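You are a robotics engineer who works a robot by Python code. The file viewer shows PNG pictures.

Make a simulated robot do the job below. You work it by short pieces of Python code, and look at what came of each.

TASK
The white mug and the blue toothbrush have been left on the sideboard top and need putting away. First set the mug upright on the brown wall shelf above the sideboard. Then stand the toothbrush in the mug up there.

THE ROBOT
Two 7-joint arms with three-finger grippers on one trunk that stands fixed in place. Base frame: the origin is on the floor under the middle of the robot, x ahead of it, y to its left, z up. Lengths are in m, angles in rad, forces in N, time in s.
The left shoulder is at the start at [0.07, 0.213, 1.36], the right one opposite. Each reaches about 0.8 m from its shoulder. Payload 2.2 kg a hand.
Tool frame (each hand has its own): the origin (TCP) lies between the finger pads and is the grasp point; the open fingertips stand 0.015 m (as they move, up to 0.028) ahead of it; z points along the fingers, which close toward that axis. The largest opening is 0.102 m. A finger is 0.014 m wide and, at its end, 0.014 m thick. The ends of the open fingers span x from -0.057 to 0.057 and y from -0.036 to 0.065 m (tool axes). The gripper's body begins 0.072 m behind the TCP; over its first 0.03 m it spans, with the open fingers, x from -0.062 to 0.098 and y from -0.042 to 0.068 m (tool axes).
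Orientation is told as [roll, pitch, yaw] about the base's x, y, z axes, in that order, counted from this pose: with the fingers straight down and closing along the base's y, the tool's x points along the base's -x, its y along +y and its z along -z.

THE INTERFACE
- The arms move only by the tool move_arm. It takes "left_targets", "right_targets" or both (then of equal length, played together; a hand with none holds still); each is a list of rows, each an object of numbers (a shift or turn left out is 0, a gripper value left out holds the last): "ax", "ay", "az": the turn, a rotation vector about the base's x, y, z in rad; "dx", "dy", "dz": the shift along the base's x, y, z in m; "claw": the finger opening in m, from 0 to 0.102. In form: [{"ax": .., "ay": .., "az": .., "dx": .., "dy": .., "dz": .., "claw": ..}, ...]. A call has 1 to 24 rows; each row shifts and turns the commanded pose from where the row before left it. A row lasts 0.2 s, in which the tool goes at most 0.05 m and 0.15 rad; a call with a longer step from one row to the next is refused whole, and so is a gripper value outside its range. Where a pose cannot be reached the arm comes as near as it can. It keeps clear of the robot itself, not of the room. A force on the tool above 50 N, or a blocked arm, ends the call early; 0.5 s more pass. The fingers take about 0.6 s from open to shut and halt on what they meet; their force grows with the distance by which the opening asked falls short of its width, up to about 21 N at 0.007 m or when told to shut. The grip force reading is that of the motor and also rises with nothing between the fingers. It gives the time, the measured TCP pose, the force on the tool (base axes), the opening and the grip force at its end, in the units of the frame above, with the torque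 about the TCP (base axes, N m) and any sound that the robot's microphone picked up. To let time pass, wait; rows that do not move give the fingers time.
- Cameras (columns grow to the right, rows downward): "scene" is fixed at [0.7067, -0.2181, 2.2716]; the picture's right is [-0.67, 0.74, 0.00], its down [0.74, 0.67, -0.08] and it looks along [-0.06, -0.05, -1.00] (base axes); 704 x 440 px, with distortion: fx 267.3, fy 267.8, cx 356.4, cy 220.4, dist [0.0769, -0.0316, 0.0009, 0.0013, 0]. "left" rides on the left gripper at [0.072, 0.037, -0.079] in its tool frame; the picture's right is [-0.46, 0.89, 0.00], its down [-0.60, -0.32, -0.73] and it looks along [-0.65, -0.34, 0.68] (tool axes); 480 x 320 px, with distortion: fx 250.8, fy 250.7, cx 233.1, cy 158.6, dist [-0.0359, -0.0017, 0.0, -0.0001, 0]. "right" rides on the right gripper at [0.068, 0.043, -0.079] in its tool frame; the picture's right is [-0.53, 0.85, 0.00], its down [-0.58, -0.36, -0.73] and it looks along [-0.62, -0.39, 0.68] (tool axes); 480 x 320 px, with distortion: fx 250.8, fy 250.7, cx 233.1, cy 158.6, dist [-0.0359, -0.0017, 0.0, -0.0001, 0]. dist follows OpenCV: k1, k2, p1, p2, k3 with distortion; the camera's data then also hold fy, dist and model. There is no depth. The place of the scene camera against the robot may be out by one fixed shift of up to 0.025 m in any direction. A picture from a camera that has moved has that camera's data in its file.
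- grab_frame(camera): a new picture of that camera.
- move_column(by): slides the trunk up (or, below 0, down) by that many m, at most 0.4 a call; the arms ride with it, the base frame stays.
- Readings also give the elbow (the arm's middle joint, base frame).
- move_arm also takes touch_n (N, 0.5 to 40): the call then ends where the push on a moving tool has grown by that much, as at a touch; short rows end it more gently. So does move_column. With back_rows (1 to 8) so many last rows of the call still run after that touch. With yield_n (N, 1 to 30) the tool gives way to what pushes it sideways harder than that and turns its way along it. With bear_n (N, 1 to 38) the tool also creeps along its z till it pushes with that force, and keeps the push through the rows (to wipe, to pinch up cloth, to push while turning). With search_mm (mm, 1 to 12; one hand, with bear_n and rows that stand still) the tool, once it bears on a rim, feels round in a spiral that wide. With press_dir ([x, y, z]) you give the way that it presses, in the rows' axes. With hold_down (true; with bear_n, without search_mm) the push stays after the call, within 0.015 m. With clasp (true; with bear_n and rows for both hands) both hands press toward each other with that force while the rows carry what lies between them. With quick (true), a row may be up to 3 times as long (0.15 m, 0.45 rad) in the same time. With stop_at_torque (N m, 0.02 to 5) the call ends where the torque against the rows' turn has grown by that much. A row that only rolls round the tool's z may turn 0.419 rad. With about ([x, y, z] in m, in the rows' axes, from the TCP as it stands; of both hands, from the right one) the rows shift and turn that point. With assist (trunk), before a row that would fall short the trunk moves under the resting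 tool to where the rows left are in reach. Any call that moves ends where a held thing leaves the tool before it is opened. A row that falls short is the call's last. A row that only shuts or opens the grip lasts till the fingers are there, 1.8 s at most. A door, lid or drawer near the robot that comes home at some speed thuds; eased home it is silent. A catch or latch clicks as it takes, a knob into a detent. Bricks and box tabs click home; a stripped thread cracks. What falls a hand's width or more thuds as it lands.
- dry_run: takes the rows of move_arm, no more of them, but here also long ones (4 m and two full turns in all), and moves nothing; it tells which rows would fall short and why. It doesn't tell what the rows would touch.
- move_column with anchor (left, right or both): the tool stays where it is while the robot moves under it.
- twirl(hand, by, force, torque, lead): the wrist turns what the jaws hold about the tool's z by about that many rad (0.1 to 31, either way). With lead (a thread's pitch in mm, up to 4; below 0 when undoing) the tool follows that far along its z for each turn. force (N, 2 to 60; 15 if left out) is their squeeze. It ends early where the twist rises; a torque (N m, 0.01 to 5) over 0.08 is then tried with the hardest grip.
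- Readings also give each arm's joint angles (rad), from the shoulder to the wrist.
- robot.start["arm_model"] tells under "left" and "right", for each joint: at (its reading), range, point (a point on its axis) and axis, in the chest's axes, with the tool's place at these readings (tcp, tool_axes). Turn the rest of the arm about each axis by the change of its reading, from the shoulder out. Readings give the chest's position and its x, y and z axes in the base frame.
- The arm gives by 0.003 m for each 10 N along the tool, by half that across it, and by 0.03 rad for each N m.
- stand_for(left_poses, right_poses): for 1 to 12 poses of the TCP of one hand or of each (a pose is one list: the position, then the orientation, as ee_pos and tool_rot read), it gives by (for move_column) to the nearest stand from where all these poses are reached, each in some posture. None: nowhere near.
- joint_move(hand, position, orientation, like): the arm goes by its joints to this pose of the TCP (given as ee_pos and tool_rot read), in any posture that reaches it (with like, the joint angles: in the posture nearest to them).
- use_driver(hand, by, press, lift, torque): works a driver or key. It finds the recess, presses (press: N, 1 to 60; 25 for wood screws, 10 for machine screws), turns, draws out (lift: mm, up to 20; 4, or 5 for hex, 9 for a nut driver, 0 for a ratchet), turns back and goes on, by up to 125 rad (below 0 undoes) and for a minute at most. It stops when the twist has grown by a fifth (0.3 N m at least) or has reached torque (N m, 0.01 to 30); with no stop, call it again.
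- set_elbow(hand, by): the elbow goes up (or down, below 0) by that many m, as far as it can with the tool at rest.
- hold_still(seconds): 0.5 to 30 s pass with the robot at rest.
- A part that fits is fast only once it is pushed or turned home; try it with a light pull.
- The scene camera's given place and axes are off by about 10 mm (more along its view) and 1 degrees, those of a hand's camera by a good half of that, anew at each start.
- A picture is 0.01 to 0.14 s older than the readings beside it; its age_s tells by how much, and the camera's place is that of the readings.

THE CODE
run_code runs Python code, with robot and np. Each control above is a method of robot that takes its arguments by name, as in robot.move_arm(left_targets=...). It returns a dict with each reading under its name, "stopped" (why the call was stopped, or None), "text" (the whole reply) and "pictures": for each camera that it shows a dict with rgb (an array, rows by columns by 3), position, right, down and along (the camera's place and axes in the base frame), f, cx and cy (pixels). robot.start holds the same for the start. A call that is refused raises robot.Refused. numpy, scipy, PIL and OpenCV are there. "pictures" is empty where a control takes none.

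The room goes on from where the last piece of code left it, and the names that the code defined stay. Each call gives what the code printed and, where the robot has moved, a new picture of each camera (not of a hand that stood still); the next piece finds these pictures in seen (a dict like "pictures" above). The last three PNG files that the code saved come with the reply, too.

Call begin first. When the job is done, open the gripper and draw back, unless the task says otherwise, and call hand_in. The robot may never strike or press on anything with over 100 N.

Request:
begin()

```text
The code runs in /workdir/runs/start0.
time: 0.0
left_ee_pos: [0.4019, 0.0993, 1.4975]
left_tool_rot: [0.002, -0.001, 0.001]
left_wrist_force: [0.2, 0.4, -0.2]
left_torque: [0.02, -0.02, 0.03]
left_finger_gap: 0.0999
left_gripper_force: 0.0
left_joint angles: [2.407, 0.396, -1.611, 1.312, -0.852, 2.011, -2.072]
left_elbow: [0.2667, 0.3019, 1.5726]
right_ee_pos: [0.245, -0.1483, 1.5369]
right_tool_rot: [0.002, 0.002, 0.001]
right_wrist_force: [-0.2, 0.4, -1.0]
right_torque: [0.0, -0.02, 0.02]
right_finger_gap: 0.0995
right_gripper_force: 0.1
right_joint angles: [2.864, 0.632, -1.77, 1.665, -0.435, 2.011, -1.939]
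right_elbow: [0.1462, -0.3721, 1.6074]
trunk travel left (down, up): [-0.898, 0.042]
chest position: [-0.0002, 0.0, 1.36]
chest axes: [[1.0, 0.0004, 0.0], [-0.0004, 1.0, 0.0001], [0.0, -0.0001, 1.0]]
at 0 s; pictures: scene, right, left
```

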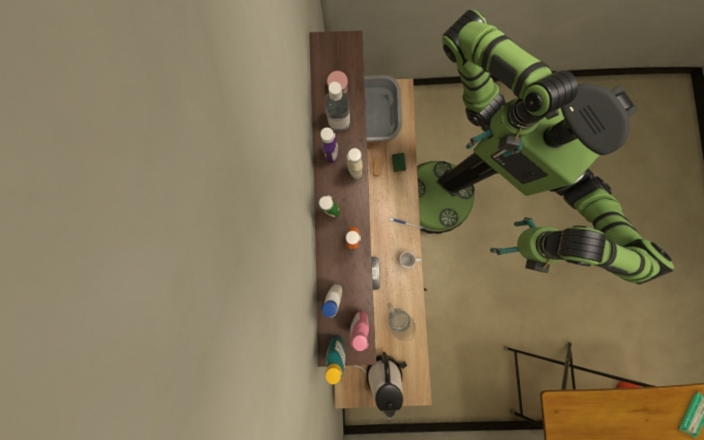

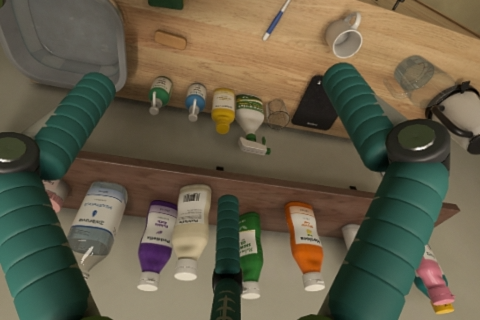

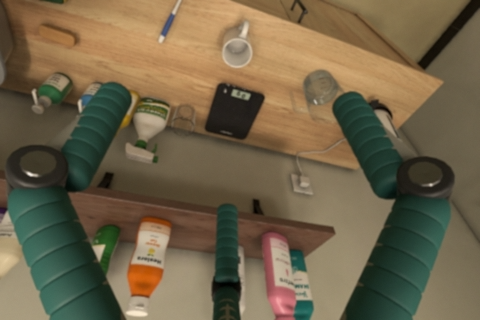

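```python
import cv2, numpy as np
from PIL import Image
st=robot.start
print(st.keys())
for k,p in st['pictures'].items():
    print(k,{a:(b if a!='rgb' else b.shape) for a,b in p.items()})
print(st['arm_model'])
def save(name,rgb,box=None,s=3):
    im=rgb if box is None else rgb[box[1]:box[3],box[0]:box[2]]
    im=cv2.resize(np.ascontiguousarray(im),None,fx=s,fy=s,interpolation=cv2.INTER_CUBIC)
    Image.fromarray(im).save(name)
P0=st['pictures']
save('s.png',P0['scene']['rgb'],(290,20,470,430),3)
save('l.png',P0['left']['rgb'],None,3)
save('r.png',P0['right']['rgb'],None,3)
```

```text
dict_keys(['stopped', 'text', 'time', 'left_ee_pos', 'left_tool_rot', 'left_wrist_force', 'left_torque', 'left_finger_gap', 'left_gripper_force', 'left_joint angles', 'left_elbow', 'right_ee_pos', 'right_tool_rot', 'right_wrist_force', 'right_torque', 'right_finger_gap', 'right_gripper_force', 'right_joint angles', 'right_elbow', 'trunk travel left (down, up)', 'chest position', 'chest axes', 'pictures', 'arm_model'])
scene {'position': array([ 0.7067, -0.2181,  2.2716]), 'right': array([-0.6694,  0.7429,  0.    ]), 'down': array([ 0.7404,  0.6672, -0.0815]), 'along': array([-0.0606, -0.0546, -0.9967]), 'f': 267.3, 'cx': 356.4, 'cy': 220.4, 'fy': 267.8, 'dist': array([ 0.0769, -0.0316,  0.0009,  0.0013,  0.    ]), 'model': 'radial', 'age_s': 0.014, 'rgb': (440, 704, 3)}
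right {'position': array([ 0.1777, -0.1049,  1.615 ]), 'right': array([0.5345, 0.8452, 0.0029]), 'down': array([ 0.5757, -0.3665,  0.731 ]), 'along': array([ 0.6188, -0.3891, -0.6824]), 'f': 250.8, 'cx': 233.1, 'cy': 158.6, 'fy': 250.7, 'dist': array([-0.0359, -0.0017,  0.    , -0.0001,  0.    ]), 'model': 'radial', 'age_s': 0.038, 'rgb': (320, 480, 3)}
left {'position': array([0.3286, 0.137 , 1.5749]), 'right': array([ 0.4645,  0.8856, -0.0017]), 'down': array([ 0.6039, -0.3153,  0.7321]), 'along': array([ 0.6478, -0.3411, -0.6812]), 'f': 250.8, 'cx': 233.1, 'cy': 158.6, 'fy': 250.7, 'dist': array([-0.0359, -0.0017,  0.    , -0.0001,  0.    ]), 'model': 'radial', 'age_s': 0.033, 'rgb': (320, 480, 3)}
{'left': {'at': [2.40698, 0.39567, -1.61042, 1.31319, -0.85155, 2.00992, -2.0724], 'range': [[-1.15192, 2.96706], [-0.40143, 2.56563], [-2.56563, 2.56563], [0.03491, 2.51327], [-2.86234, 2.86234], [-2.00713, 2.00713], [-3.00197, 3.00197]], 'point': [[0.07, 0.1463, 0.0], [0.07, 0.2134, 0.0], [0.1259, 0.2482, 0.0619], [0.2648, 0.3031, 0.214], [0.3187, 0.2499, 0.269], [0.4011, 0.0997, 0.3495], [0.4011, 0.0997, 0.2945]], 'axis': [[0.0, -1.0, 0.0001], [-0.7421, 0.0, 0.6703], [-0.6185, -0.3854, -0.6848], [0.7313, 0.0365, -0.6811], [-0.4356, 0.7934, -0.4252], [0.8766, 0.4811, -0.0002], [0.0002, 0.0001, 1.0]], 'slides': [False, False, False, False, False, False, False], 'tcp': [0.4011, 0.0997, 0.136], 'tool_axes': [[-1.0, -0.0004, 0.0002], [-0.0004, 1.0, -0.0001], [-0.0002, -0.0001, -1.0]]}, 'right': {'at': [2.86339, 0.63181, -1.76889, 1.66557, -0.43459, 2.00992, -1.93854], 'range': [[-1.15192, 2.96706], [-0.40143, 2.56563], [-2.56563, 2.56563], [0.03491, 2.51327], [-2.86234, 2.86234], [-2.00713, 2.00713], [-3.00197, 3.00197]], 'point': [[0.07, -0.1462, 0.0], [0.07, -0.2132, 0.0],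 [0.09, -0.2666, 0.0702], [0.1468, -0.3686, 0.2485], [0.1831, -0.3082, 0.3101], [0.2448, -0.1485, 0.3909], [0.2448, -0.1484, 0.3359]], 'axis': [[0.0, -1.0, 0.0001], [0.9616, 0.0, -0.2745], [0.2215, -0.5905, 0.776], [-0.9108, 0.1589, 0.3809], [0.3257, 0.8436, 0.427], [-0.9329, 0.3601, 0.0003], [0.0005, 0.0019, -1.0]], 'slides': [False, False, False, False, False, False, False], 'tcp': [0.2449, -0.148, 0.1774], 'tool_axes': [[-1.0, 0.0006, -0.0005], [0.0006, 1.0, 0.0019], [0.0005, 0.0019, -1.0]]}}
at 0 s; pictures: s.png, l.png, r.png
```

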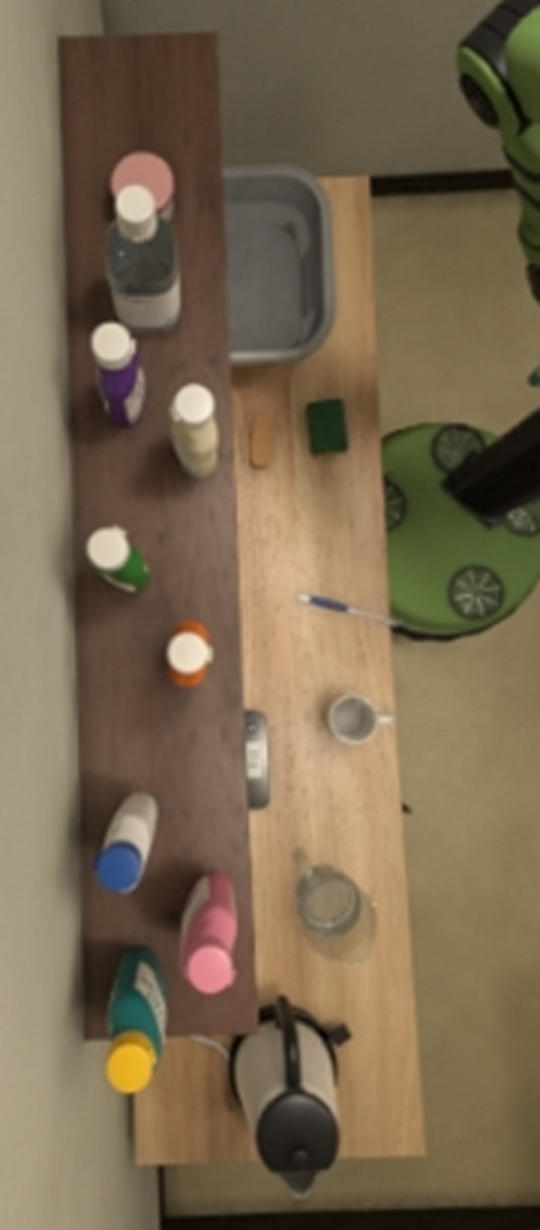

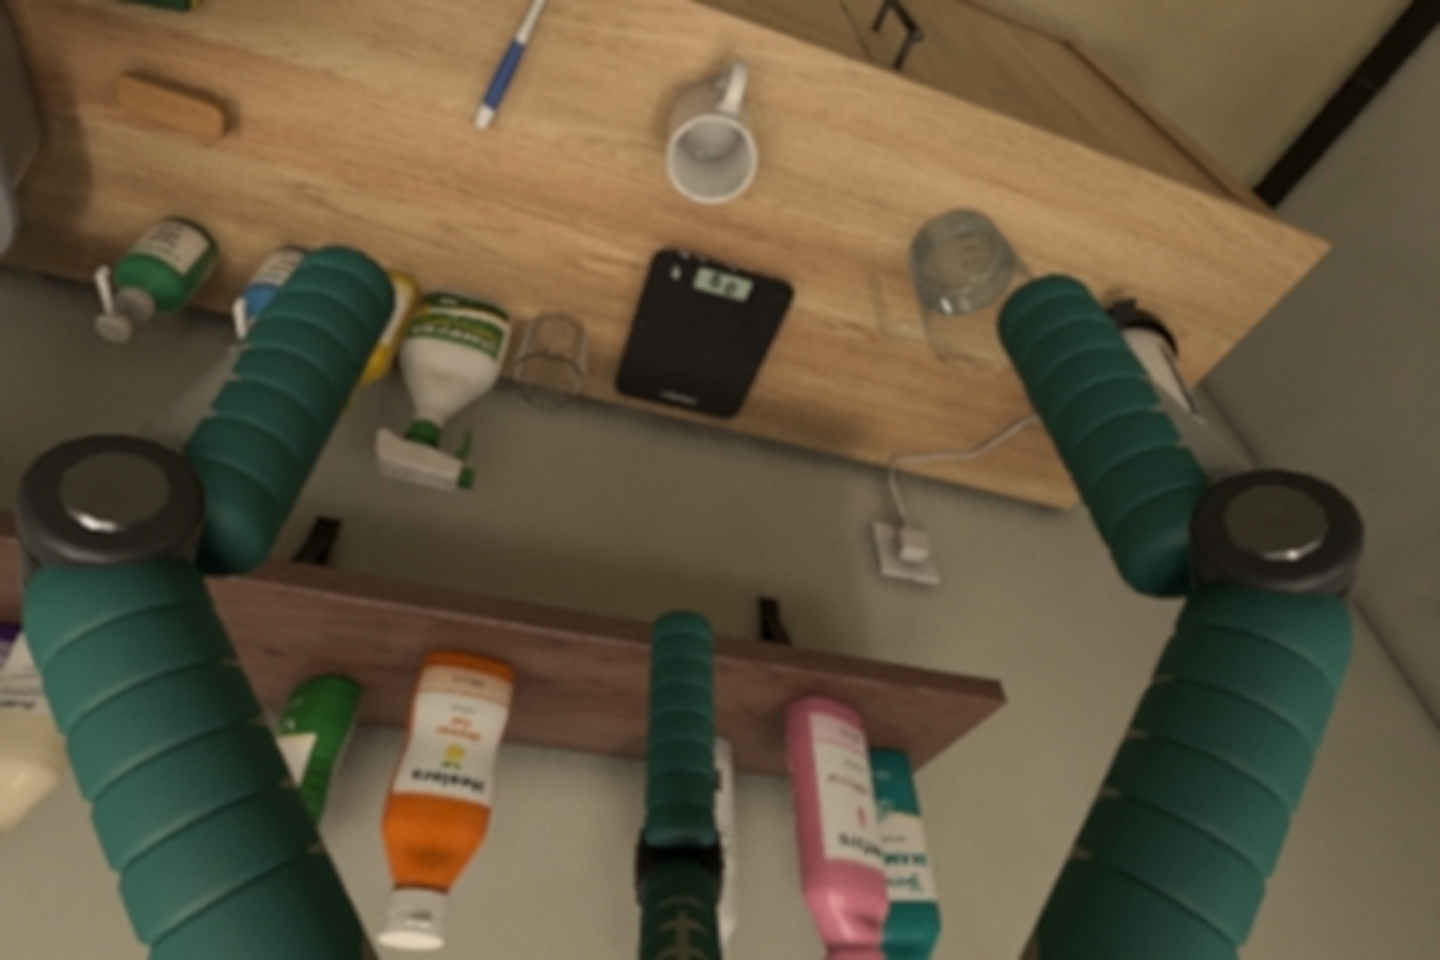

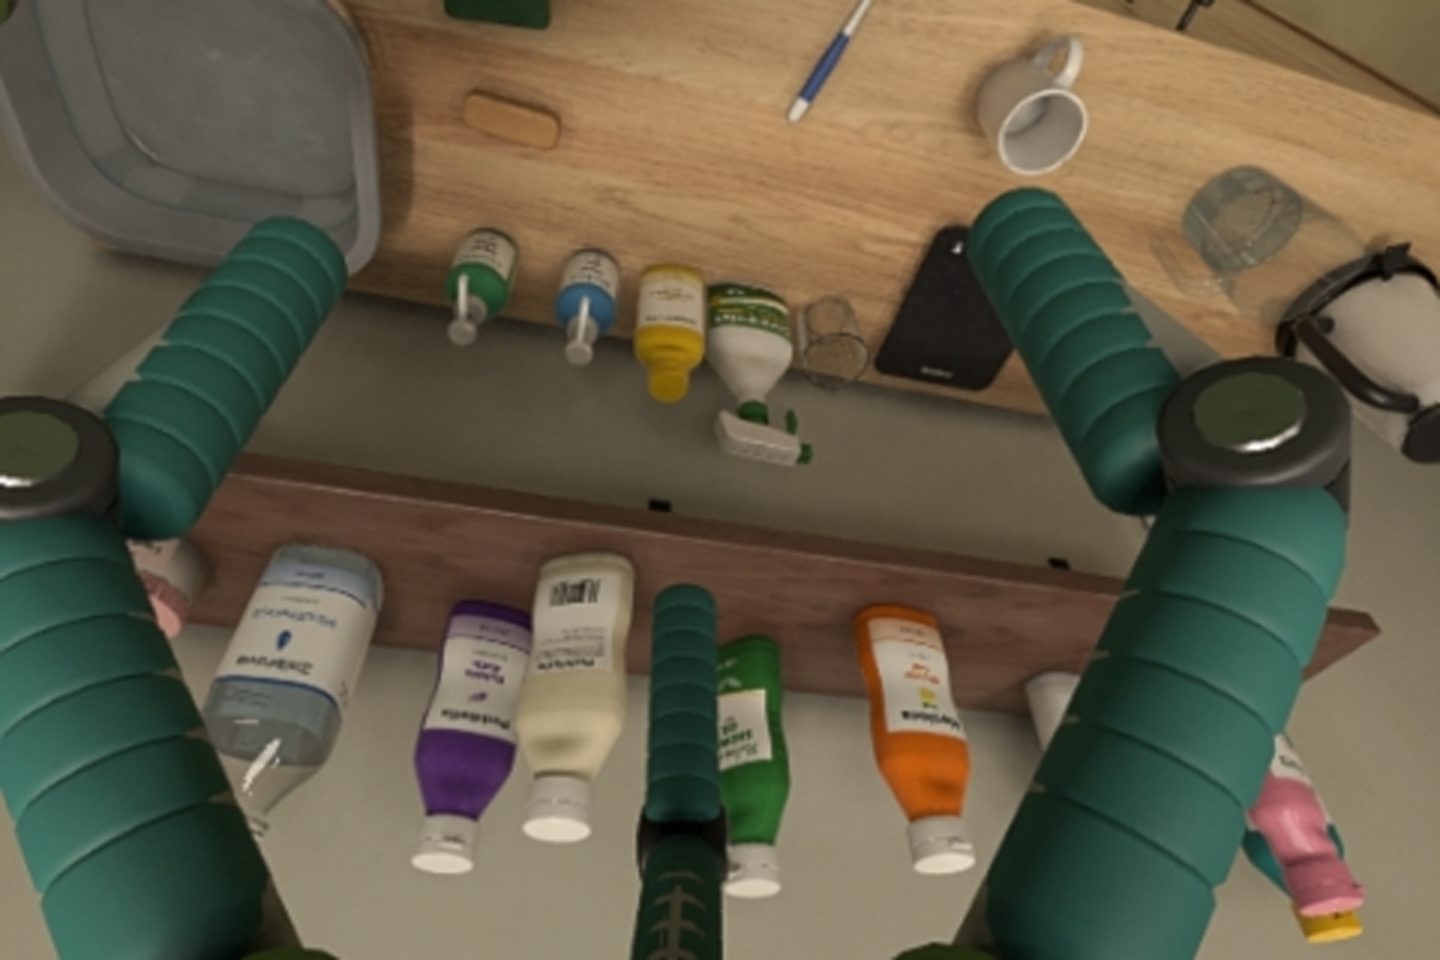

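```python
def ray(p,uv):
    K=np.array([[p['f'],0,p['cx']],[0,p['fy'],p['cy']],[0,0,1.]])
    n=cv2.undistortPointsIter(np.array([[uv]],float),K,np.array(p['dist'],float),None,None,(3,50,1e-9))[0,0]
    d=n[0]*np.array(p['right'])+n[1]*np.array(p['down'])+np.array(p['along'])
    return np.array(p['position'],float),d/np.linalg.norm(d)
def proj(p,X):
    X=np.atleast_2d(np.array(X,float))
    K=np.array([[p['f'],0,p['cx']],[0,p['fy'],p['cy']],[0,0,1.]])
    R=np.array([p['right'],p['down'],p['along']])
    Xc=(X-np.array(p['position']))@R.T
    return cv2.projectPoints(Xc,np.zeros(3),np.zeros(3),K,np.array(p['dist'],float))[0][:,0]
def tri(obs):
    A=np.zeros((3,3));b=np.zeros(3);rs=[]
    for p,uv in obs:
        o,d=ray(p,uv);M=np.eye(3)-np.outer(d,d);A+=M;b+=M@o;rs.append((o,M))
    X=np.linalg.solve(A,b)
    return X,[round(float(np.linalg.norm(M@(X-o))),4) for o,M in rs]
def onz(p,uv,z):
    o,d=ray(p,uv);return o+d*(z-o[2])/d[2]
def U(x,y,s=3,o=(0,0)): return (o[0]+(x+.5)/s-.5,o[1]+(y+.5)/s-.5)
np.set_printoptions(precision=4,suppress=True)
S=lambda x,y:(P0['scene'],U(x,y,3,(290,20)))
L=lambda x,y:(P0['left'],U(x,y))
Rr=lambda x,y:(P0['right'],U(x,y))
pts={'mugrim':[S(352,718),L(712,158),Rr(1043,131)],
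'brush end':[S(298,598),L(481,128),Rr(793,121)],
'shelf corner':[S(257,1033),L(1004,700),Rr(1380,630)],
'orange cap':[S(188,652),L(411,938),Rr(944,862)],
'wood':[S(262,440),L(171,108),Rr(512,120)],
'cream cap':[S(193,404),Rr(557,828)],
'purple cap':[S(114,344),Rr(443,862)],
'green cap':[S(108,549),Rr(752,886)],
'pink cap':[S(210,969),Rr(1330,895)],
'sb corner':[S(425,1155),L(1331,245)],
'sb back corner':[S(136,1164),L(1070,508)],
}
for k,v in pts.items():
    print(k,*tri(v), tri(v[1:]) if len(v)>2 else '')
```

```text
mugrim [0.5938 0.0164 0.9119] [0.0104, 0.0078, 0.005] (array([0.5871, 0.0117, 0.9202]), [0.0034, 0.0034])
brush end [ 0.4914 -0.1818  0.8426] [0.0117, 0.0056, 0.0076] (array([ 0.4901, -0.1885,  0.8373]), [0.0028, 0.0028])
shelf corner [0.9709 0.1009 1.2836] [0.0108, 0.011, 0.0044] (array([0.9345, 0.0927, 1.297 ]), [0.0024, 0.0024])
orange cap [ 0.6984 -0.2447  1.4749] [0.0085, 0.0057, 0.005] (array([ 0.6934, -0.247 ,  1.4757]), [0.0029, 0.0029])
wood [ 0.3312 -0.4098  0.8737] [0.0048, 0.003, 0.0049] (array([ 0.3304, -0.4153,  0.8681]), [0.003, 0.003])
cream cap [ 0.5104 -0.4059  1.4717] [0.004, 0.004] 
purple cap [ 0.5188 -0.5063  1.4732] [0.0035, 0.0035] 
green cap [ 0.6778 -0.372   1.4708] [0.0057, 0.0057] 
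pink cap [ 0.9081 -0.0297  1.4845] [0.0051, 0.0051] 
sb corner [1.0561 0.5935 0.8037] [0.0115, 0.0115] 
sb back corner [1.3876 0.2438 0.8156] [0.0083, 0.0083]
at 0 s; pictures: none, as the robot has not moved
```

```python
for z in (1.28,):
    a=onz(*S(217,33),z);b=onz(*S(257,1033),z);c=onz(*S(59,38),z);d=onz(*S(84,1039),z)
    print(a,b,c,d)
u=(b-a)/np.linalg.norm(b-a);print(u,np.degrees(np.arctan2(u[1],u[0])))
a2=onz(*S(369,177),.82);b2=onz(*S(425,1155),.82);print(a2,b2,np.degrees(np.arctan2(*(b2-a2)[1::-1])))
th=np.arctan2(u[1],u[0])
u=np.array([np.cos(th),np.sin(th),0]);n=np.array([u[1],-u[0],0])
def W(X): return np.array([X@u,X@n,X[2]])
for nm,X in dict(a=a,b=b,c=c,d=d,a2=a2,b2=b2).items(): print(nm,W(X))
for k,v in pts.items(): print(k,W(tri(v)[0]))
for k,xy in dict(blue=(119,868),yellow=(131,1066),clear=(135,205)).items(): print(k,W(onz(*S(*xy),1.475)))
print('shoulders',W(np.array([.07,.213,1.36])),W(np.array([.07,-.213,1.36])))
for xy in [(298,598),(400,625),(310,601),(348,610)]: print(xy,onz(*S(*xy),.835),W(onz(*S(*xy),.835)))
```

```text
[ 0.0907 -0.7452  1.28  ] [0.9758 0.1131 1.28  ] [ 0.2311 -0.8904  1.28  ] [ 1.1154 -0.0324  1.28  ]
[0.7179 0.6961 0.    ] 44.116508111885594
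[-0.1794 -0.5951  0.82  ] [1.0533 0.5976 0.82  ] 44.052904022433836
a [-0.4536  0.5981  1.28  ]
b [0.7793 0.5981 1.28  ]
c [-0.4539  0.8001  1.28  ]
d [0.7783 0.7997 1.28  ]
a2 [-0.543   0.3023  0.82  ]
b2 [1.1722 0.3042 0.82  ]
mugrim [0.4377 0.4016 0.9119]
brush end [0.2262 0.4725 0.8426]
shelf corner [0.7673 0.6034 1.2836]
orange cap [0.3311 0.6618 1.4749]
wood [-0.0475  0.5248  0.8737]
cream cap [0.0839 0.6467 1.4717]
purple cap [0.02   0.7246 1.4732]
green cap [0.2276 0.7389 1.4708]
pink cap [0.6312 0.6535 1.4845]
sb corner [1.1713 0.3091 0.8037]
sb back corner [1.1659 0.7909 0.8156]
blue [0.5434 0.7337 1.475 ]
yellow [0.7203 0.7267 1.475 ]
clear [-0.1185  0.6981  1.475 ]
shoulders [ 0.1985 -0.1042  1.36  ] [-0.098   0.2016  1.36  ]
(298, 598) [ 0.4962 -0.1714  0.835 ] [0.2369 0.4685 0.835 ]
(400, 625) [ 0.4111 -0.0049  0.835 ] [0.2917 0.2897 0.835 ]
(310, 601) [ 0.4859 -0.1519  0.835 ] [0.2431 0.4473 0.835 ]
(348, 610) [ 0.4526 -0.0909  0.835 ] [0.2617 0.3803 0.835 ]
at 0 s; pictures: none, as the robot has not moved
```

```python
from scipy.spatial.transform import Rotation as Rot, Slerp
R0=np.diag([-1.,1,-1])
def rpy2R(r): return Rot.from_euler('xyz',r).as_matrix()@R0
def R2rpy(R): return Rot.from_matrix(R@R0.T).as_euler('xyz')
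def B(uu,nn,z): return uu*u+nn*n+np.array([0,0,z])
for xy in [(420,84),(560,76),(690,71)]: print('side wall',W(onz(P0['scene'],xy,0.0)))
print('jar',[W(onz(*S(142,182),z)) for z in (1.33,1.36)], tri([S(142,182),Rr(140,610)]))
def pose(p,yaw): return list(map(float,p))+[0,0,float(yaw)]
for nm,p in dict(mug=[.59,.015,.89],mugup=[.59,.015,1.0],sh1=B(-.36,.66,1.35),sh1b=B(-.36,.66,1.38),sh2=B(.205,.645,1.37),sh3=B(.47,.65,1.37),brush=B(.265,.37,.85)).items():
    try:
        r=robot.stand_for(right_poses=[pose(p,0)]); print(nm,np.array(p),r['text'])
    except Exception as e: print(nm,e)
```

```text
side wall [-1.0002  0.0453  0.    ]
side wall [-1.0029 -1.1392  0.    ]
side wall [-1.0106 -2.2565  0.    ]
jar [array([-0.2327,  0.6978,  1.33  ]), array([-0.2139,  0.6962,  1.36  ])] (array([ 0.33  , -0.652 ,  1.3445]), [0.0057, 0.0057])
mug [0.59  0.015 0.89 ] by: None
mugup [0.59  0.015 1.   ] by: None
sh1 [ 0.201  -0.7244  1.35  ] by: None
sh1b [ 0.201  -0.7244  1.38  ] by: None
sh2 [ 0.5962 -0.3204  1.37  ] by: None
sh3 [ 0.7899 -0.1395  1.37  ] by: None
brush [ 0.4478 -0.0812  0.85  ] by: -0.1
at 0 s; pictures: scene
```

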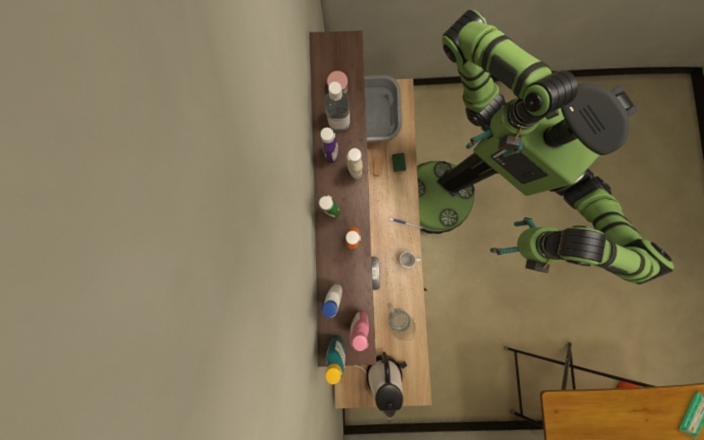

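```python
from scipy.optimize import least_squares
AM=robot.start['arm_model']
def fk(hand,q,cz=1.36,full=False):
    m=AM[hand];R=np.eye(3);t=np.zeros(3);P=[]
    for i in range(7):
        p=np.array(m['point'][i]);a=np.array(m['axis'][i]);a=a/np.linalg.norm(a)
        P.append(R@p+t+[0,0,cz])
        Ri=Rot.from_rotvec(a*(q[i]-m['at'][i])).as_matrix()
        t=R@(p-Ri@p)+t;R=R@Ri
    pos=R@np.array(m['tcp'])+t+[0,0,cz];Rt=R@np.array(m['tool_axes']).T
    return (pos,Rt,np.array(P)) if full else (pos,Rt)
def ik(hand,pos,R,cz,q0=None,margin=0.03,w=1e-3):
    m=AM[hand];lo,hi=np.array(m['range']).T;lo=lo+margin;hi=hi-margin
    q0=np.clip(np.array(m['at'] if q0 is None else q0),lo+1e-4,hi-1e-4)
    def f(q):
        p,Rt=fk(hand,q,cz)
        return np.r_[p-pos,0.3*Rot.from_matrix(Rt@R.T).as_rotvec(),w*(q-q0)]
    s=least_squares(f,q0,bounds=(lo,hi))
    return s.x,np.linalg.norm(s.fun[:6])
for nm,p,cz in [('mug',[.59,.015,.89],1.10),('sh1',B(-.36,.66,1.35),1.40),('sh1',B(-.35,.65,1.37),1.40),('sh2',B(.205,.645,1.37),1.40)]:
    for yaw in (0,-.8,-1.6,.8):
        q,e=ik('right',np.array(p),rpy2R([0,0,yaw]),cz);print(nm,yaw,q,round(e,4))
def dry(hand,pos,R,cur=None):
    s=cur or last
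    p0=np.array(s[hand+'_ee_pos']);Rc=rpy2R(s[hand+'_tool_rot'])
    rv=Rot.from_matrix(R@Rc.T).as_rotvec();d=np.array(pos)-p0
    return robot.dry_run(**{hand+'_targets':[dict(dx=d[0],dy=d[1],dz=d[2],ax=rv[0],ay=rv[1],az=rv[2])]})['text']
last=robot.start
print(dry('right',B(-.35,.65,1.37),rpy2R([0,0,-.8])))
print(dry('right',B(.205,.645,1.37),rpy2R([0,0,0])))
print(dry('right',[.59,.015,.89],rpy2R([0,0,0])))
```

```text
mug 0 [ 1.7697 -0.1593 -2.1738  0.6534 -0.9367  1.3706 -2.4562] 0.0
mug -0.8 [ 1.7891 -0.1734 -2.2435  0.6539 -0.861   1.3504 -1.6722] 0.0
mug -1.6 [ 1.811  -0.1924 -2.3279  0.6535 -0.7683  1.328  -0.8941] 0.0
mug 0.8 [ 1.592   0.0273 -1.602   0.9568 -1.5702  1.5285 -2.972 ] 0.0259
sh1 0 [ 1.2742  1.9543 -0.9228  1.7418 -1.571   1.9096 -2.972 ] 0.1777
sh1 -0.8 [ 0.974   1.8879 -0.6896  1.1246 -1.5715  1.8934 -2.972 ] 0.0329
sh1 -1.6 [ 0.7313  1.7783 -0.3344  0.8487 -1.7281  1.9771 -2.404 ] 0.0001
sh1 0.8 [ 2.8079  1.5122 -2.5356  1.9846 -1.6472  1.9771 -2.972 ] 0.3509
sh1 0 [ 2.9371  1.4953 -2.5356  1.3641 -1.7263  1.9771 -2.972 ] 0.2166
sh1 -0.8 [ 2.9371  1.3908 -2.5356  0.7747 -1.7863  1.9771 -2.972 ] 0.0825
sh1 -1.6 [ 0.6843  1.8516 -0.3554  0.916  -1.6066  1.9771 -2.3459] 0.0001
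sh1 0.8 [ 2.8771  1.4782 -2.5356  1.9855 -1.5649  1.9771 -2.972 ] 0.3444
sh2 0 [ 1.9068  0.5123 -1.5718  0.672  -1.5149  1.9005 -2.972 ] 0.0008
sh2 -0.8 [ 2.1058  0.4442 -2.246   0.6598 -0.9549  1.7102 -2.248 ] 0.0
sh2 -1.6 [ 2.1247  0.4294 -2.3228  0.6601 -0.8886  1.6907 -1.4626] 0.0
sh2 0.8 [ 1.7746  0.7791 -1.324   1.4924 -1.5708  1.9206 -2.972 ] 0.1258
right hand would fall short: row 1 (row 1: joint 1, 6 at its end (1 is at the shoulder); short by 0.55 m and 0.75 rad; another posture of the arm reaches the last pose; with assist the robot looks for a place from which the rows are in reach)
right hand would fall short: row 1 (row 1: joint 6, 7 at its end (1 is at the shoulder); short by 0.013 m and 0.0 rad; another posture of the arm reaches the last pose; with assist the robot looks for a place from which the rows are in reach)
right hand would fall short: row 1 (row 1: the arm is stretched; short by 0.047 m and 0.0 rad; the last pose is in reach with the trunk moved by -0.15 m; with assist the robot looks for a place from which the rows are in reach)
at 0 s; pictures: scene
```

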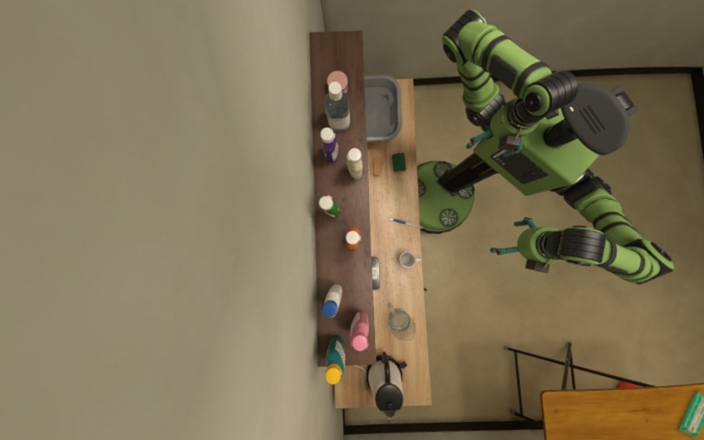

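```python
rng=np.random.default_rng(0)
lo,hi=np.array(AM['right']['range']).T
def marg(q): return np.minimum(q-lo,hi-q)
def ikm(pos,R,cz,q0):
    def f(q):
        p,Rt=fk('right',q,cz)
        return np.r_[p-pos,0.3*Rot.from_matrix(Rt@R.T).as_rotvec(),0.004*np.maximum(0,0.45-marg(q))**2/0.45]
    s=least_squares(f,np.clip(q0,lo+.01,hi-.01),bounds=(lo,hi),max_nfev=60)
    return s.x,np.linalg.norm(s.fun[:6])
for nm,p in [('end',B(-.35,.655,1.365)),('mid',B(.205,.648,1.365))]:
  for yaw in (-1.6,-2.4):
    for q0 in ([2.5,1.1,-2.3,.8,-1,1.8,-2],[.7,1.8,-.3,.9,-1.6,1.9,-2],[1.6,1.2,-1.6,.9,-1.6,1.9,-2]):
        q,e=ikm(p,rpy2R([0,0,yaw]),1.40,np.array(q0,float))
        print(nm,yaw,q.round(2),round(e,4),marg(q).min().round(2),W(fk('right',q,1.40,True)[2][3]))
```

```text
end -1.6 [ 2.97  1.33 -2.55  0.49 -1.82  2.01 -2.58] 0.0239 0.0 [-0.272   0.4363  1.481 ]
end -1.6 [ 0.2   2.16 -0.74  0.89 -0.83  1.6  -2.49] 0.0 0.41 [-0.2873  0.3835  1.5517]
end -1.6 [ 0.21  2.15 -0.73  0.89 -0.85  1.6  -2.49] 0.0 0.4 [-0.2887  0.3833  1.5501]
end -2.4 [ 2.97  1.33 -2.55  0.5  -1.82  2.01 -1.78] 0.024 0.0 [-0.272   0.4363  1.481 ]
end -2.4 [ 0.2   2.16 -0.74  0.89 -0.83  1.6  -1.69] 0.0 0.41 [-0.2872  0.3835  1.5518]
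end -2.4 [ 2.97  1.33 -2.55  0.5  -1.82  2.01 -1.78] 0.024 0.0 [-0.272   0.4363  1.481 ]
mid -1.6 [ 2.08  0.45 -2.21  0.65 -0.98  1.71 -1.45] 0.0 0.3 [0.0073 0.4575 1.5236]
mid -1.6 [-1.15  2.57  1.33  0.8  -1.32  1.79 -1.33] 0.0101 0.0 [-0.0184  0.4754  1.5029]
mid -1.6 [ 2.08  0.45 -2.21  0.65 -0.98  1.71 -1.45] 0.0 0.3 [0.0073 0.4575 1.5236]
mid -2.4 [ 2.08  0.45 -2.21  0.65 -0.98  1.71 -0.65] 0.0 0.3 [0.0074 0.4575 1.5236]
mid -2.4 [-1.15  2.57  1.33  0.8  -1.32  1.79 -0.53] 0.0102 0.0 [-0.0184  0.4754  1.5029]
mid -2.4 [ 2.08  0.45 -2.21  0.65 -0.98  1.71 -0.65] 0.0 0.3 [0.0074 0.4575 1.5236]
at 0 s; pictures: none, as the robot has not moved
```

```python
last=robot.start
def rows_to(hand,pos=None,R=None,claw=None,step=0.03,astep=0.1,cur=None,nmin=1):
    s=cur or last
    p0=np.array(s[hand+'_ee_pos']);Rc=rpy2R(s[hand+'_tool_rot'])
    d=np.zeros(3) if pos is None else np.array(pos,float)-p0
    rv=np.zeros(3) if R is None else Rot.from_matrix(R@Rc.T).as_rotvec()
    N=int(max(nmin,np.ceil(np.linalg.norm(d)/step),np.ceil(np.linalg.norm(rv)/astep)))
    row=dict(zip(['dx','dy','dz','ax','ay','az'],map(float,np.r_[d,rv]/N)))
    if claw is not None: row['claw']=float(claw)
    return [dict(row) for _ in range(N)]
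def show(r,hands=('right',)):
    print('t',r['time'],'stopped',r['stopped'],'chest',r['chest position'][2])
    for h in hands:
        print(' ',h,np.array(r[h+'_ee_pos']),'W',W(np.array(r[h+'_ee_pos'])),'rot',r[h+'_tool_rot'],'F',r[h+'_wrist_force'],'T',r[h+'_torque'],'gap',r[h+'_finger_gap'],r[h+'_gripper_force'])
        print('   q',r[h+'_joint angles'],'elbowW',W(np.array(r[h+'_elbow'])))
    ex=[l for l in r['text'].split('\n') if not l.startswith(('time','left_','right_','chest','trunk travel'))]
    if ex: print('  ',ex)
def go(hand,pos=None,R=None,claw=None,step=0.03,astep=0.1,check=True,nmin=1,**kw):
    global last
    rows=rows_to(hand,pos,R,claw,step,astep,nmin=nmin)
    for i in range(0,len(rows),24):
        ch=rows[i:i+24]
        if check:
            t=robot.dry_run(**{hand+'_targets':ch})['text']
            if 'fall short' in t and 'no row' not in t.lower():
                print('DRY:',t);return None
        last=robot.move_arm(**{hand+'_targets':ch},**kw)
        if last['stopped']: break
    show(last,(hand,));return last
print(robot.dry_run(left_targets=rows_to('left',[.42,.36,1.40],rpy2R([0,0,-.6])))['text'])
print(robot.dry_run(right_targets=rows_to('right',B(.2,.44,1.50),rpy2R([0,0,-.5])))['text'])
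```

```text
left hand would fall short: row 9, 10 (row 9: joint 6, 7 at its end (1 is at the shoulder); short by 0.012 m and 0.035 rad; another posture of the arm reaches the last pose; with assist the robot looks for a place from which the rows are in reach)
every row is in reach
at 0 s; pictures: scene
```

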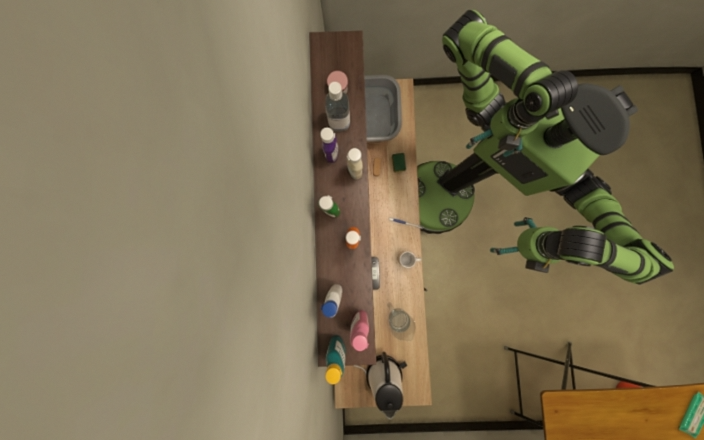

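```python
go('left',[.47,.32,1.38],rpy2R([0,0,-.4]))
go('right',B(.2,.44,1.48),rpy2R([0,0,-.6]))
```

```text
t 2.4 stopped None chest 1.36
  left [0.4683 0.3224 1.3743] W [0.5606 0.0945 1.3743] rot [-0.001, 0.001, -0.397] F [0.5, -0.4, -1.4] T [0.01, 0.01, 0.02] gap 0.0999 0.2
   q [2.311, 0.904, -1.906, 1.452, -1.154, 1.881, -3.002] elbowW [ 0.4645 -0.1523  1.4875]
   ["left joints allow a turn about the tool's z of: [0.0, -6.109]"]
t 4.7 stopped None chest 1.3592
  right [ 0.4479 -0.1744  1.4791] W [0.2002 0.437  1.4791] rot [0.001, -0.001, -0.603] F [-0.1, 0.5, 0.5] T [-0.02, 0.03, -0.01] gap 0.0999 0.0
   q [2.552, 0.466, -2.044, 1.25, -0.777, 1.885, -1.84] elbowW [-0.058   0.3981  1.5861]
   ["right joints allow a turn about the tool's z of: [5.061, -1.222]"]
at 5 s; pictures: scene, right, left
```

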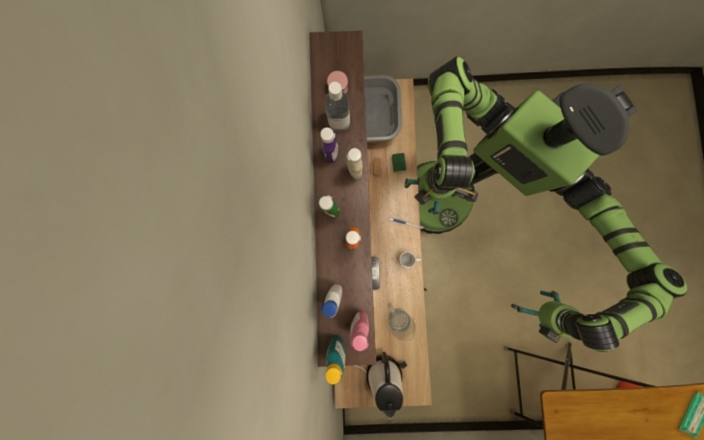

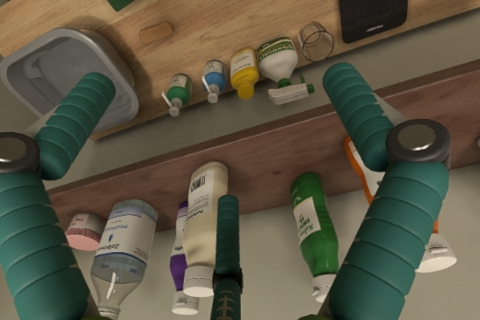

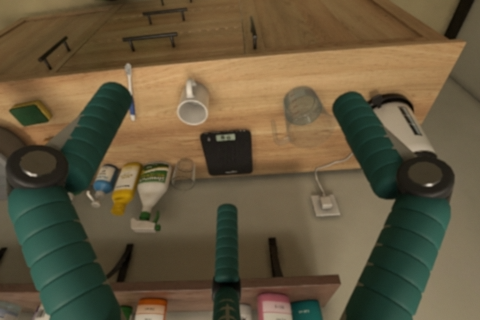

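```python
P1=dict(seen)
go('right',B(.26,.48,1.43),rpy2R([0,0,-.25]))
P2r=robot.grab_frame(camera='right')['pictures']['right']
save('a.png',P1['right']['rgb']);save('b.png',P2r['rgb']);save('c.png',P1['left']['rgb'])
```

```text
t 6.2 stopped None chest 1.3597
  right [ 0.522  -0.1647  1.4299] W [0.2601 0.4816 1.4299] rot [-0.008, -0.001, -0.246] F [-0.6, 0.3, 0.2] T [-0.02, 0.0, 0.02] gap 0.0997 0.1
   q [2.337, 0.347, -2.021, 1.012, -0.899, 1.836, -2.307] elbowW [0.0049 0.4117 1.5547]
   ["right joints allow a turn about the tool's z of: [5.411, -0.698]"]
at 6 s; pictures: scene, right, a.png, b.png, c.png
```

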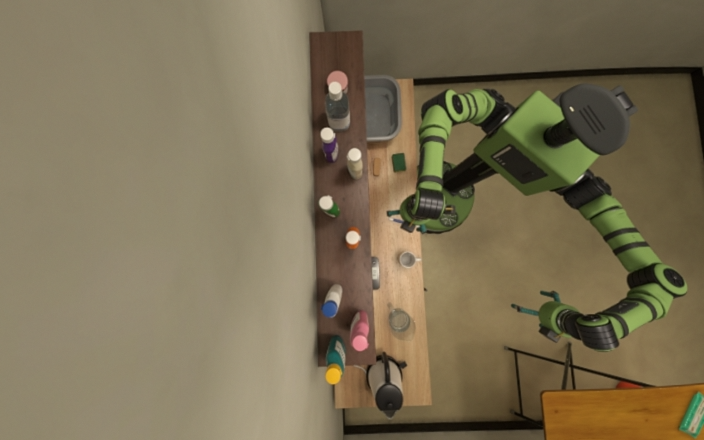

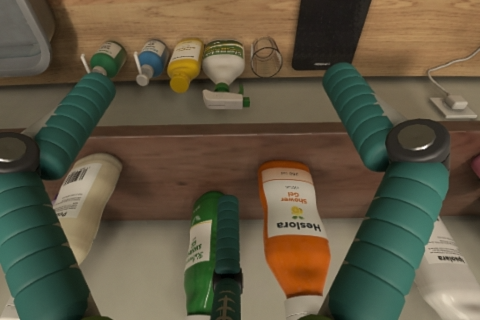

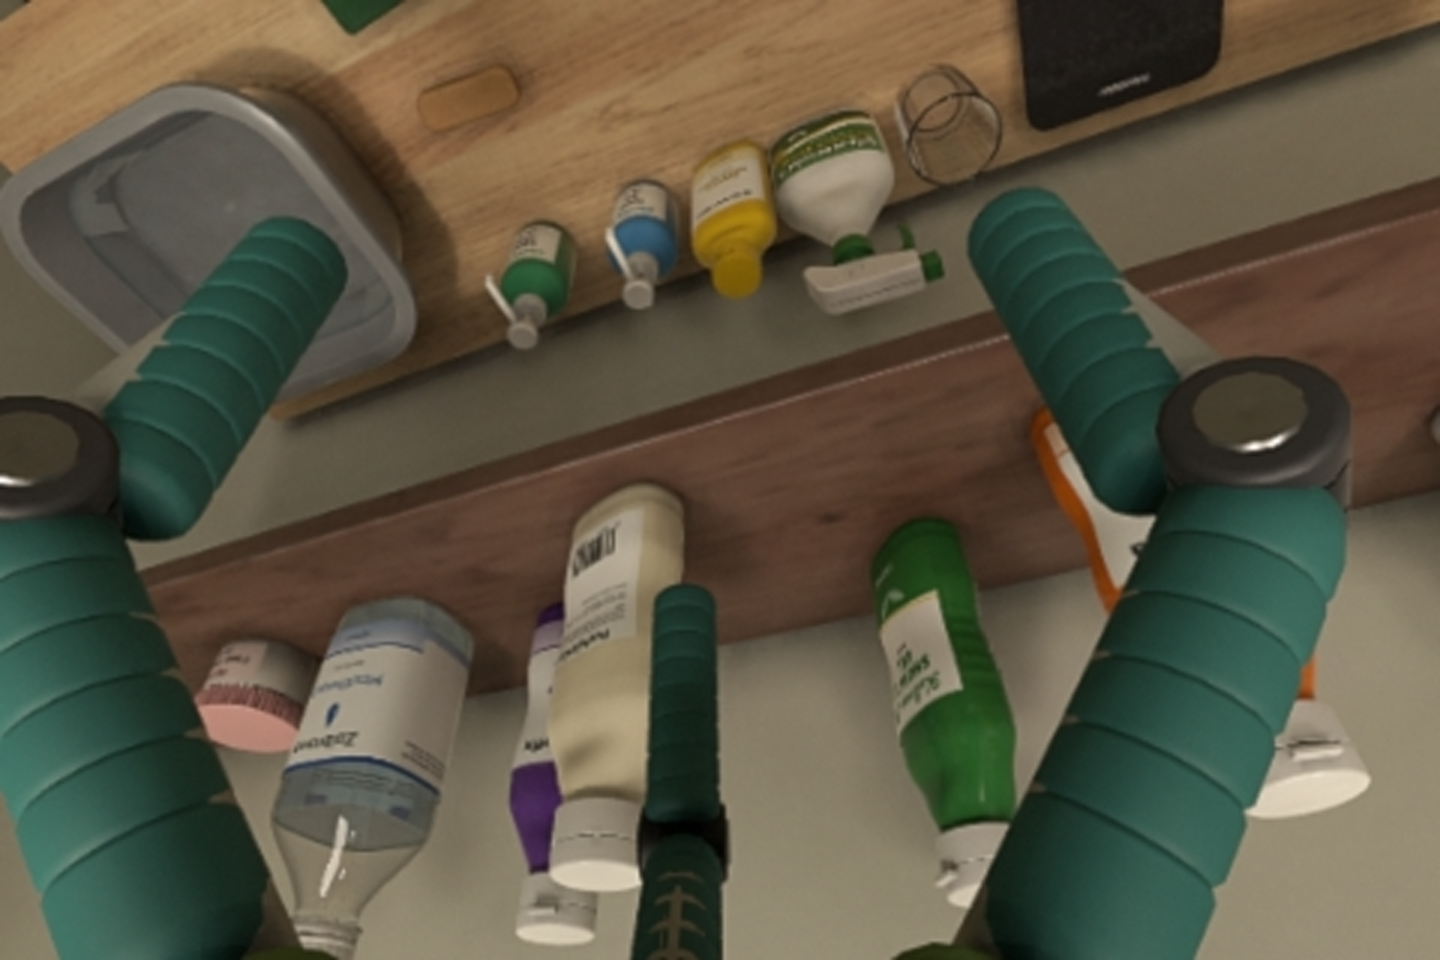

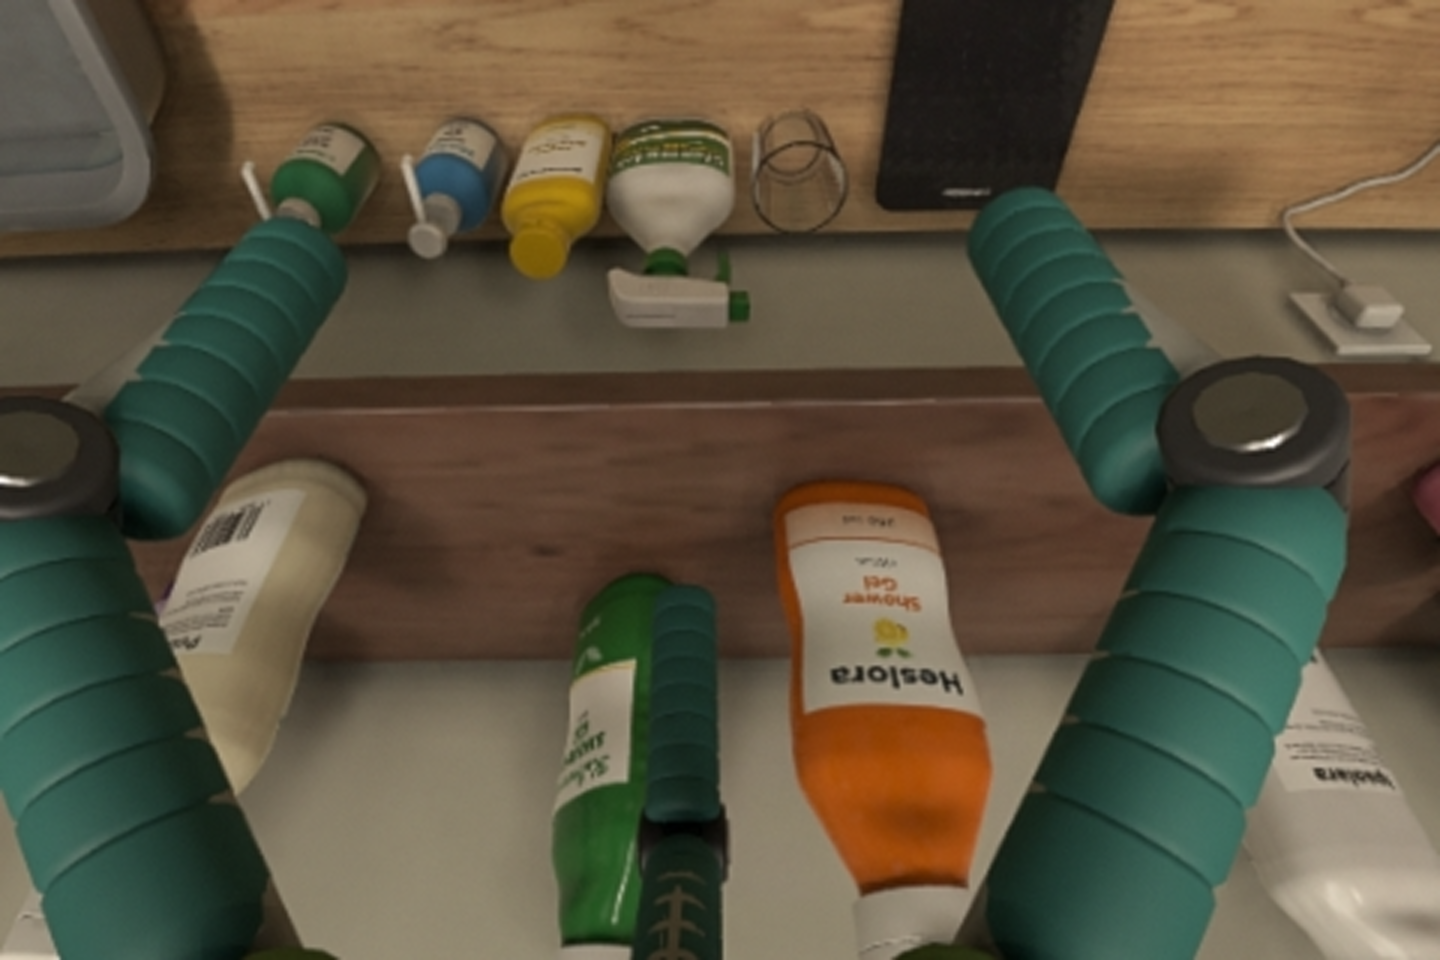

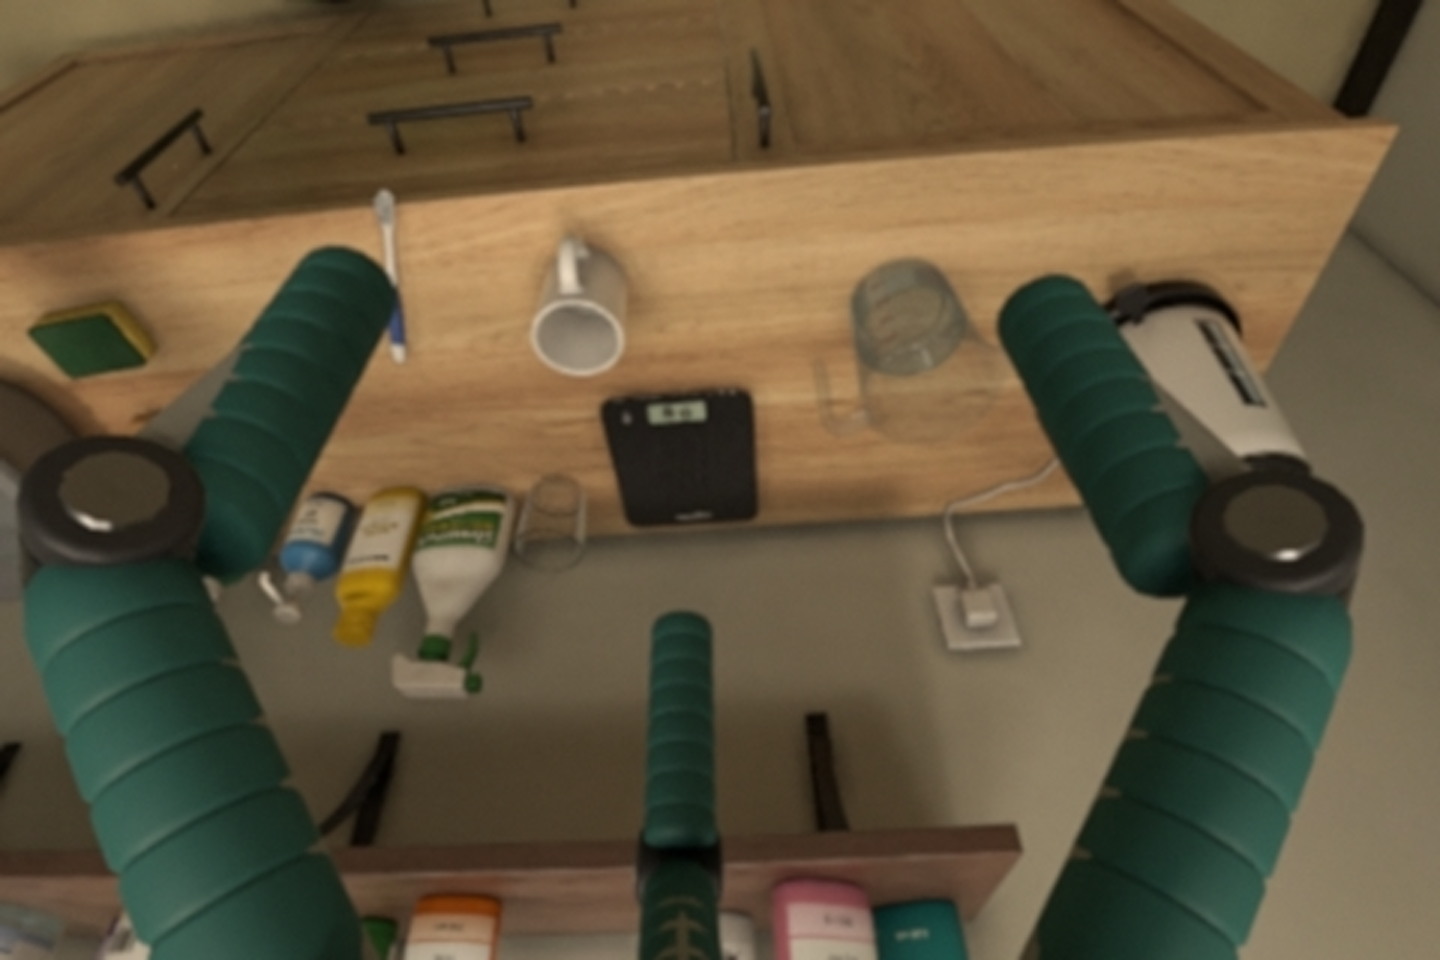

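```python
A=lambda x,y:(P1['right'],U(x,y)); Bb=lambda x,y:(P2r,U(x,y)); C=lambda x,y:(P1['left'],U(x,y))
X,e=tri([A(828,518),Bb(545,550)]);print('knot',W(X),e)
X,e=tri([A(828,518),Bb(545,550),S(161,538)]);print('knot',W(X),e)
X,e=tri([C(1022,850),L(1004,700),Rr(1380,630)]);print('corner',W(X),e)
X,e=tri([A(737,272),Bb(539,250),Rr(667,383)]);print('ycap',W(X),e)
X,e=tri([A(637,294),Bb(427,240),Rr(579,351)]);print('pump',W(X),e)
for z in (1.28,1.29,1.30):
    print(z,'edge',[W(onz(*o,z))[1].round(4) for o in (Bb(400,407),Bb(900,396),A(500,479),A(900,365),Rr(700,540),L(560,640),C(900,856))],'wall',[W(onz(*o,z))[1].round(4) for o in (Bb(450,661),Bb(1030,653),A(800,628),Rr(820,692))])
z=1.29
for k,o in dict(green=Bb(640,573),greenA=A(925,520),orL=Bb(778,500),orF=Bb(850,481),crR=Bb(367,495),crF=Bb(305,460),crA=A(684,505)).items(): print(k,W(onz(*o,z)))
X,e=tri([C(578,338),L(712,158),Rr(1043,131)]);print('mug',X,W(X),e)
X,e=tri([C(400,361),L(481,128),Rr(793,121)]);print('brush',X,W(X),e)
X,e=tri([C(1396,126),L(1331,245)]);print('sb',X,W(X),e)
```

```text
knot [0.1797 0.6979 1.2816] [0.0017, 0.0017]
knot [0.1853 0.6907 1.2869] [0.0053, 0.0034, 0.0082]
corner [0.7471 0.5927 1.29  ] [0.0017, 0.0041, 0.0027]
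ycap [0.1396 0.6833 1.0243] [0.0029, 0.0016, 0.0021]
pump [0.0464 0.6923 0.9905] [0.003, 0.0025, 0.0005]
1.28 edge [np.float64(0.6056), np.float64(0.6012), np.float64(0.6016), np.float64(0.6007), np.float64(0.6123), np.float64(0.6365), np.float64(0.626)] wall [np.float64(0.8158), np.float64(0.8079), np.float64(0.8061), np.float64(0.8118)]
1.29 edge [np.float64(0.5966), np.float64(0.5924), np.float64(0.5929), np.float64(0.592), np.float64(0.5999), np.float64(0.6193), np.float64(0.5905)] wall [np.float64(0.7976), np.float64(0.7902), np.float64(0.79), np.float64(0.7935)]
1.3 edge [np.float64(0.5876), np.float64(0.5836), np.float64(0.5842), np.float64(0.5834), np.float64(0.5876), np.float64(0.6021), np.float64(0.555)] wall [np.float64(0.7795), np.float64(0.7724), np.float64(0.774), np.float64(0.7752)]
green [0.2275 0.7086 1.29  ]
greenA [0.2309 0.7064 1.29  ]
orL [0.2927 0.6533 1.29  ]
orF [0.323  0.6409 1.29  ]
crR [0.1097 0.6489 1.29  ]
crF [0.0905 0.6263 1.29  ]
crA [0.1107 0.6465 1.29  ]
mug [0.5868 0.0119 0.9196] [0.4295 0.4    0.9196] [0.0011, 0.004, 0.0029]
brush [ 0.4882 -0.1878  0.8378] [0.2197 0.4747 0.8378] [0.0034, 0.0045, 0.0012]
sb [1.0464 0.5788 0.8031] [1.1542 0.313  0.8031] [0.0037, 0.0037]
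at 6 s; pictures: none, as the robot has not moved
```

```python
go('right',B(.34,.38,1.27),rpy2R([0,0,-.3]))
last=robot.move_column(by=-0.2);show(last,('left','right'))
```

```text
t 8.2 stopped None chest 1.3606
  right [ 0.5092 -0.0367  1.2698] W [0.34   0.3808 1.2698] rot [0.005, 0.003, -0.302] F [0.8, 0.5, -0.3] T [0.02, -0.01, 0.01] gap 0.0997 0.1
   q [2.149, 0.202, -2.054, 1.346, -0.93, 1.4, -1.894] elbowW [0.0637 0.4083 1.5123]
   ["right joints allow a turn about the tool's z of: [5.061, -1.222]"]
t 11.2 stopped None chest 1.1639
  left [0.4669 0.3207 1.1763] W [0.5584 0.0948 1.1763] rot [0.0, -0.002, -0.399] F [-0.7, 0.1, 0.3] T [-0.01, -0.03, -0.02] gap 0.0999 0.1
   q [2.314, 0.908, -1.916, 1.464, -1.154, 1.871, -2.998] elbowW [ 0.4637 -0.1539  1.2945]
  right [ 0.5097 -0.0359  1.0705] W [0.3409 0.3806 1.0705] rot [0.007, 0.001, -0.299] F [0.0, 0.8, -0.1] T [-0.02, -0.04, -0.01] gap 0.0997 0.1
   q [2.149, 0.201, -2.065, 1.349, -0.925, 1.389, -1.895] elbowW [0.0639 0.4049 1.3155]
at 11 s; pictures: scene, right, left
```

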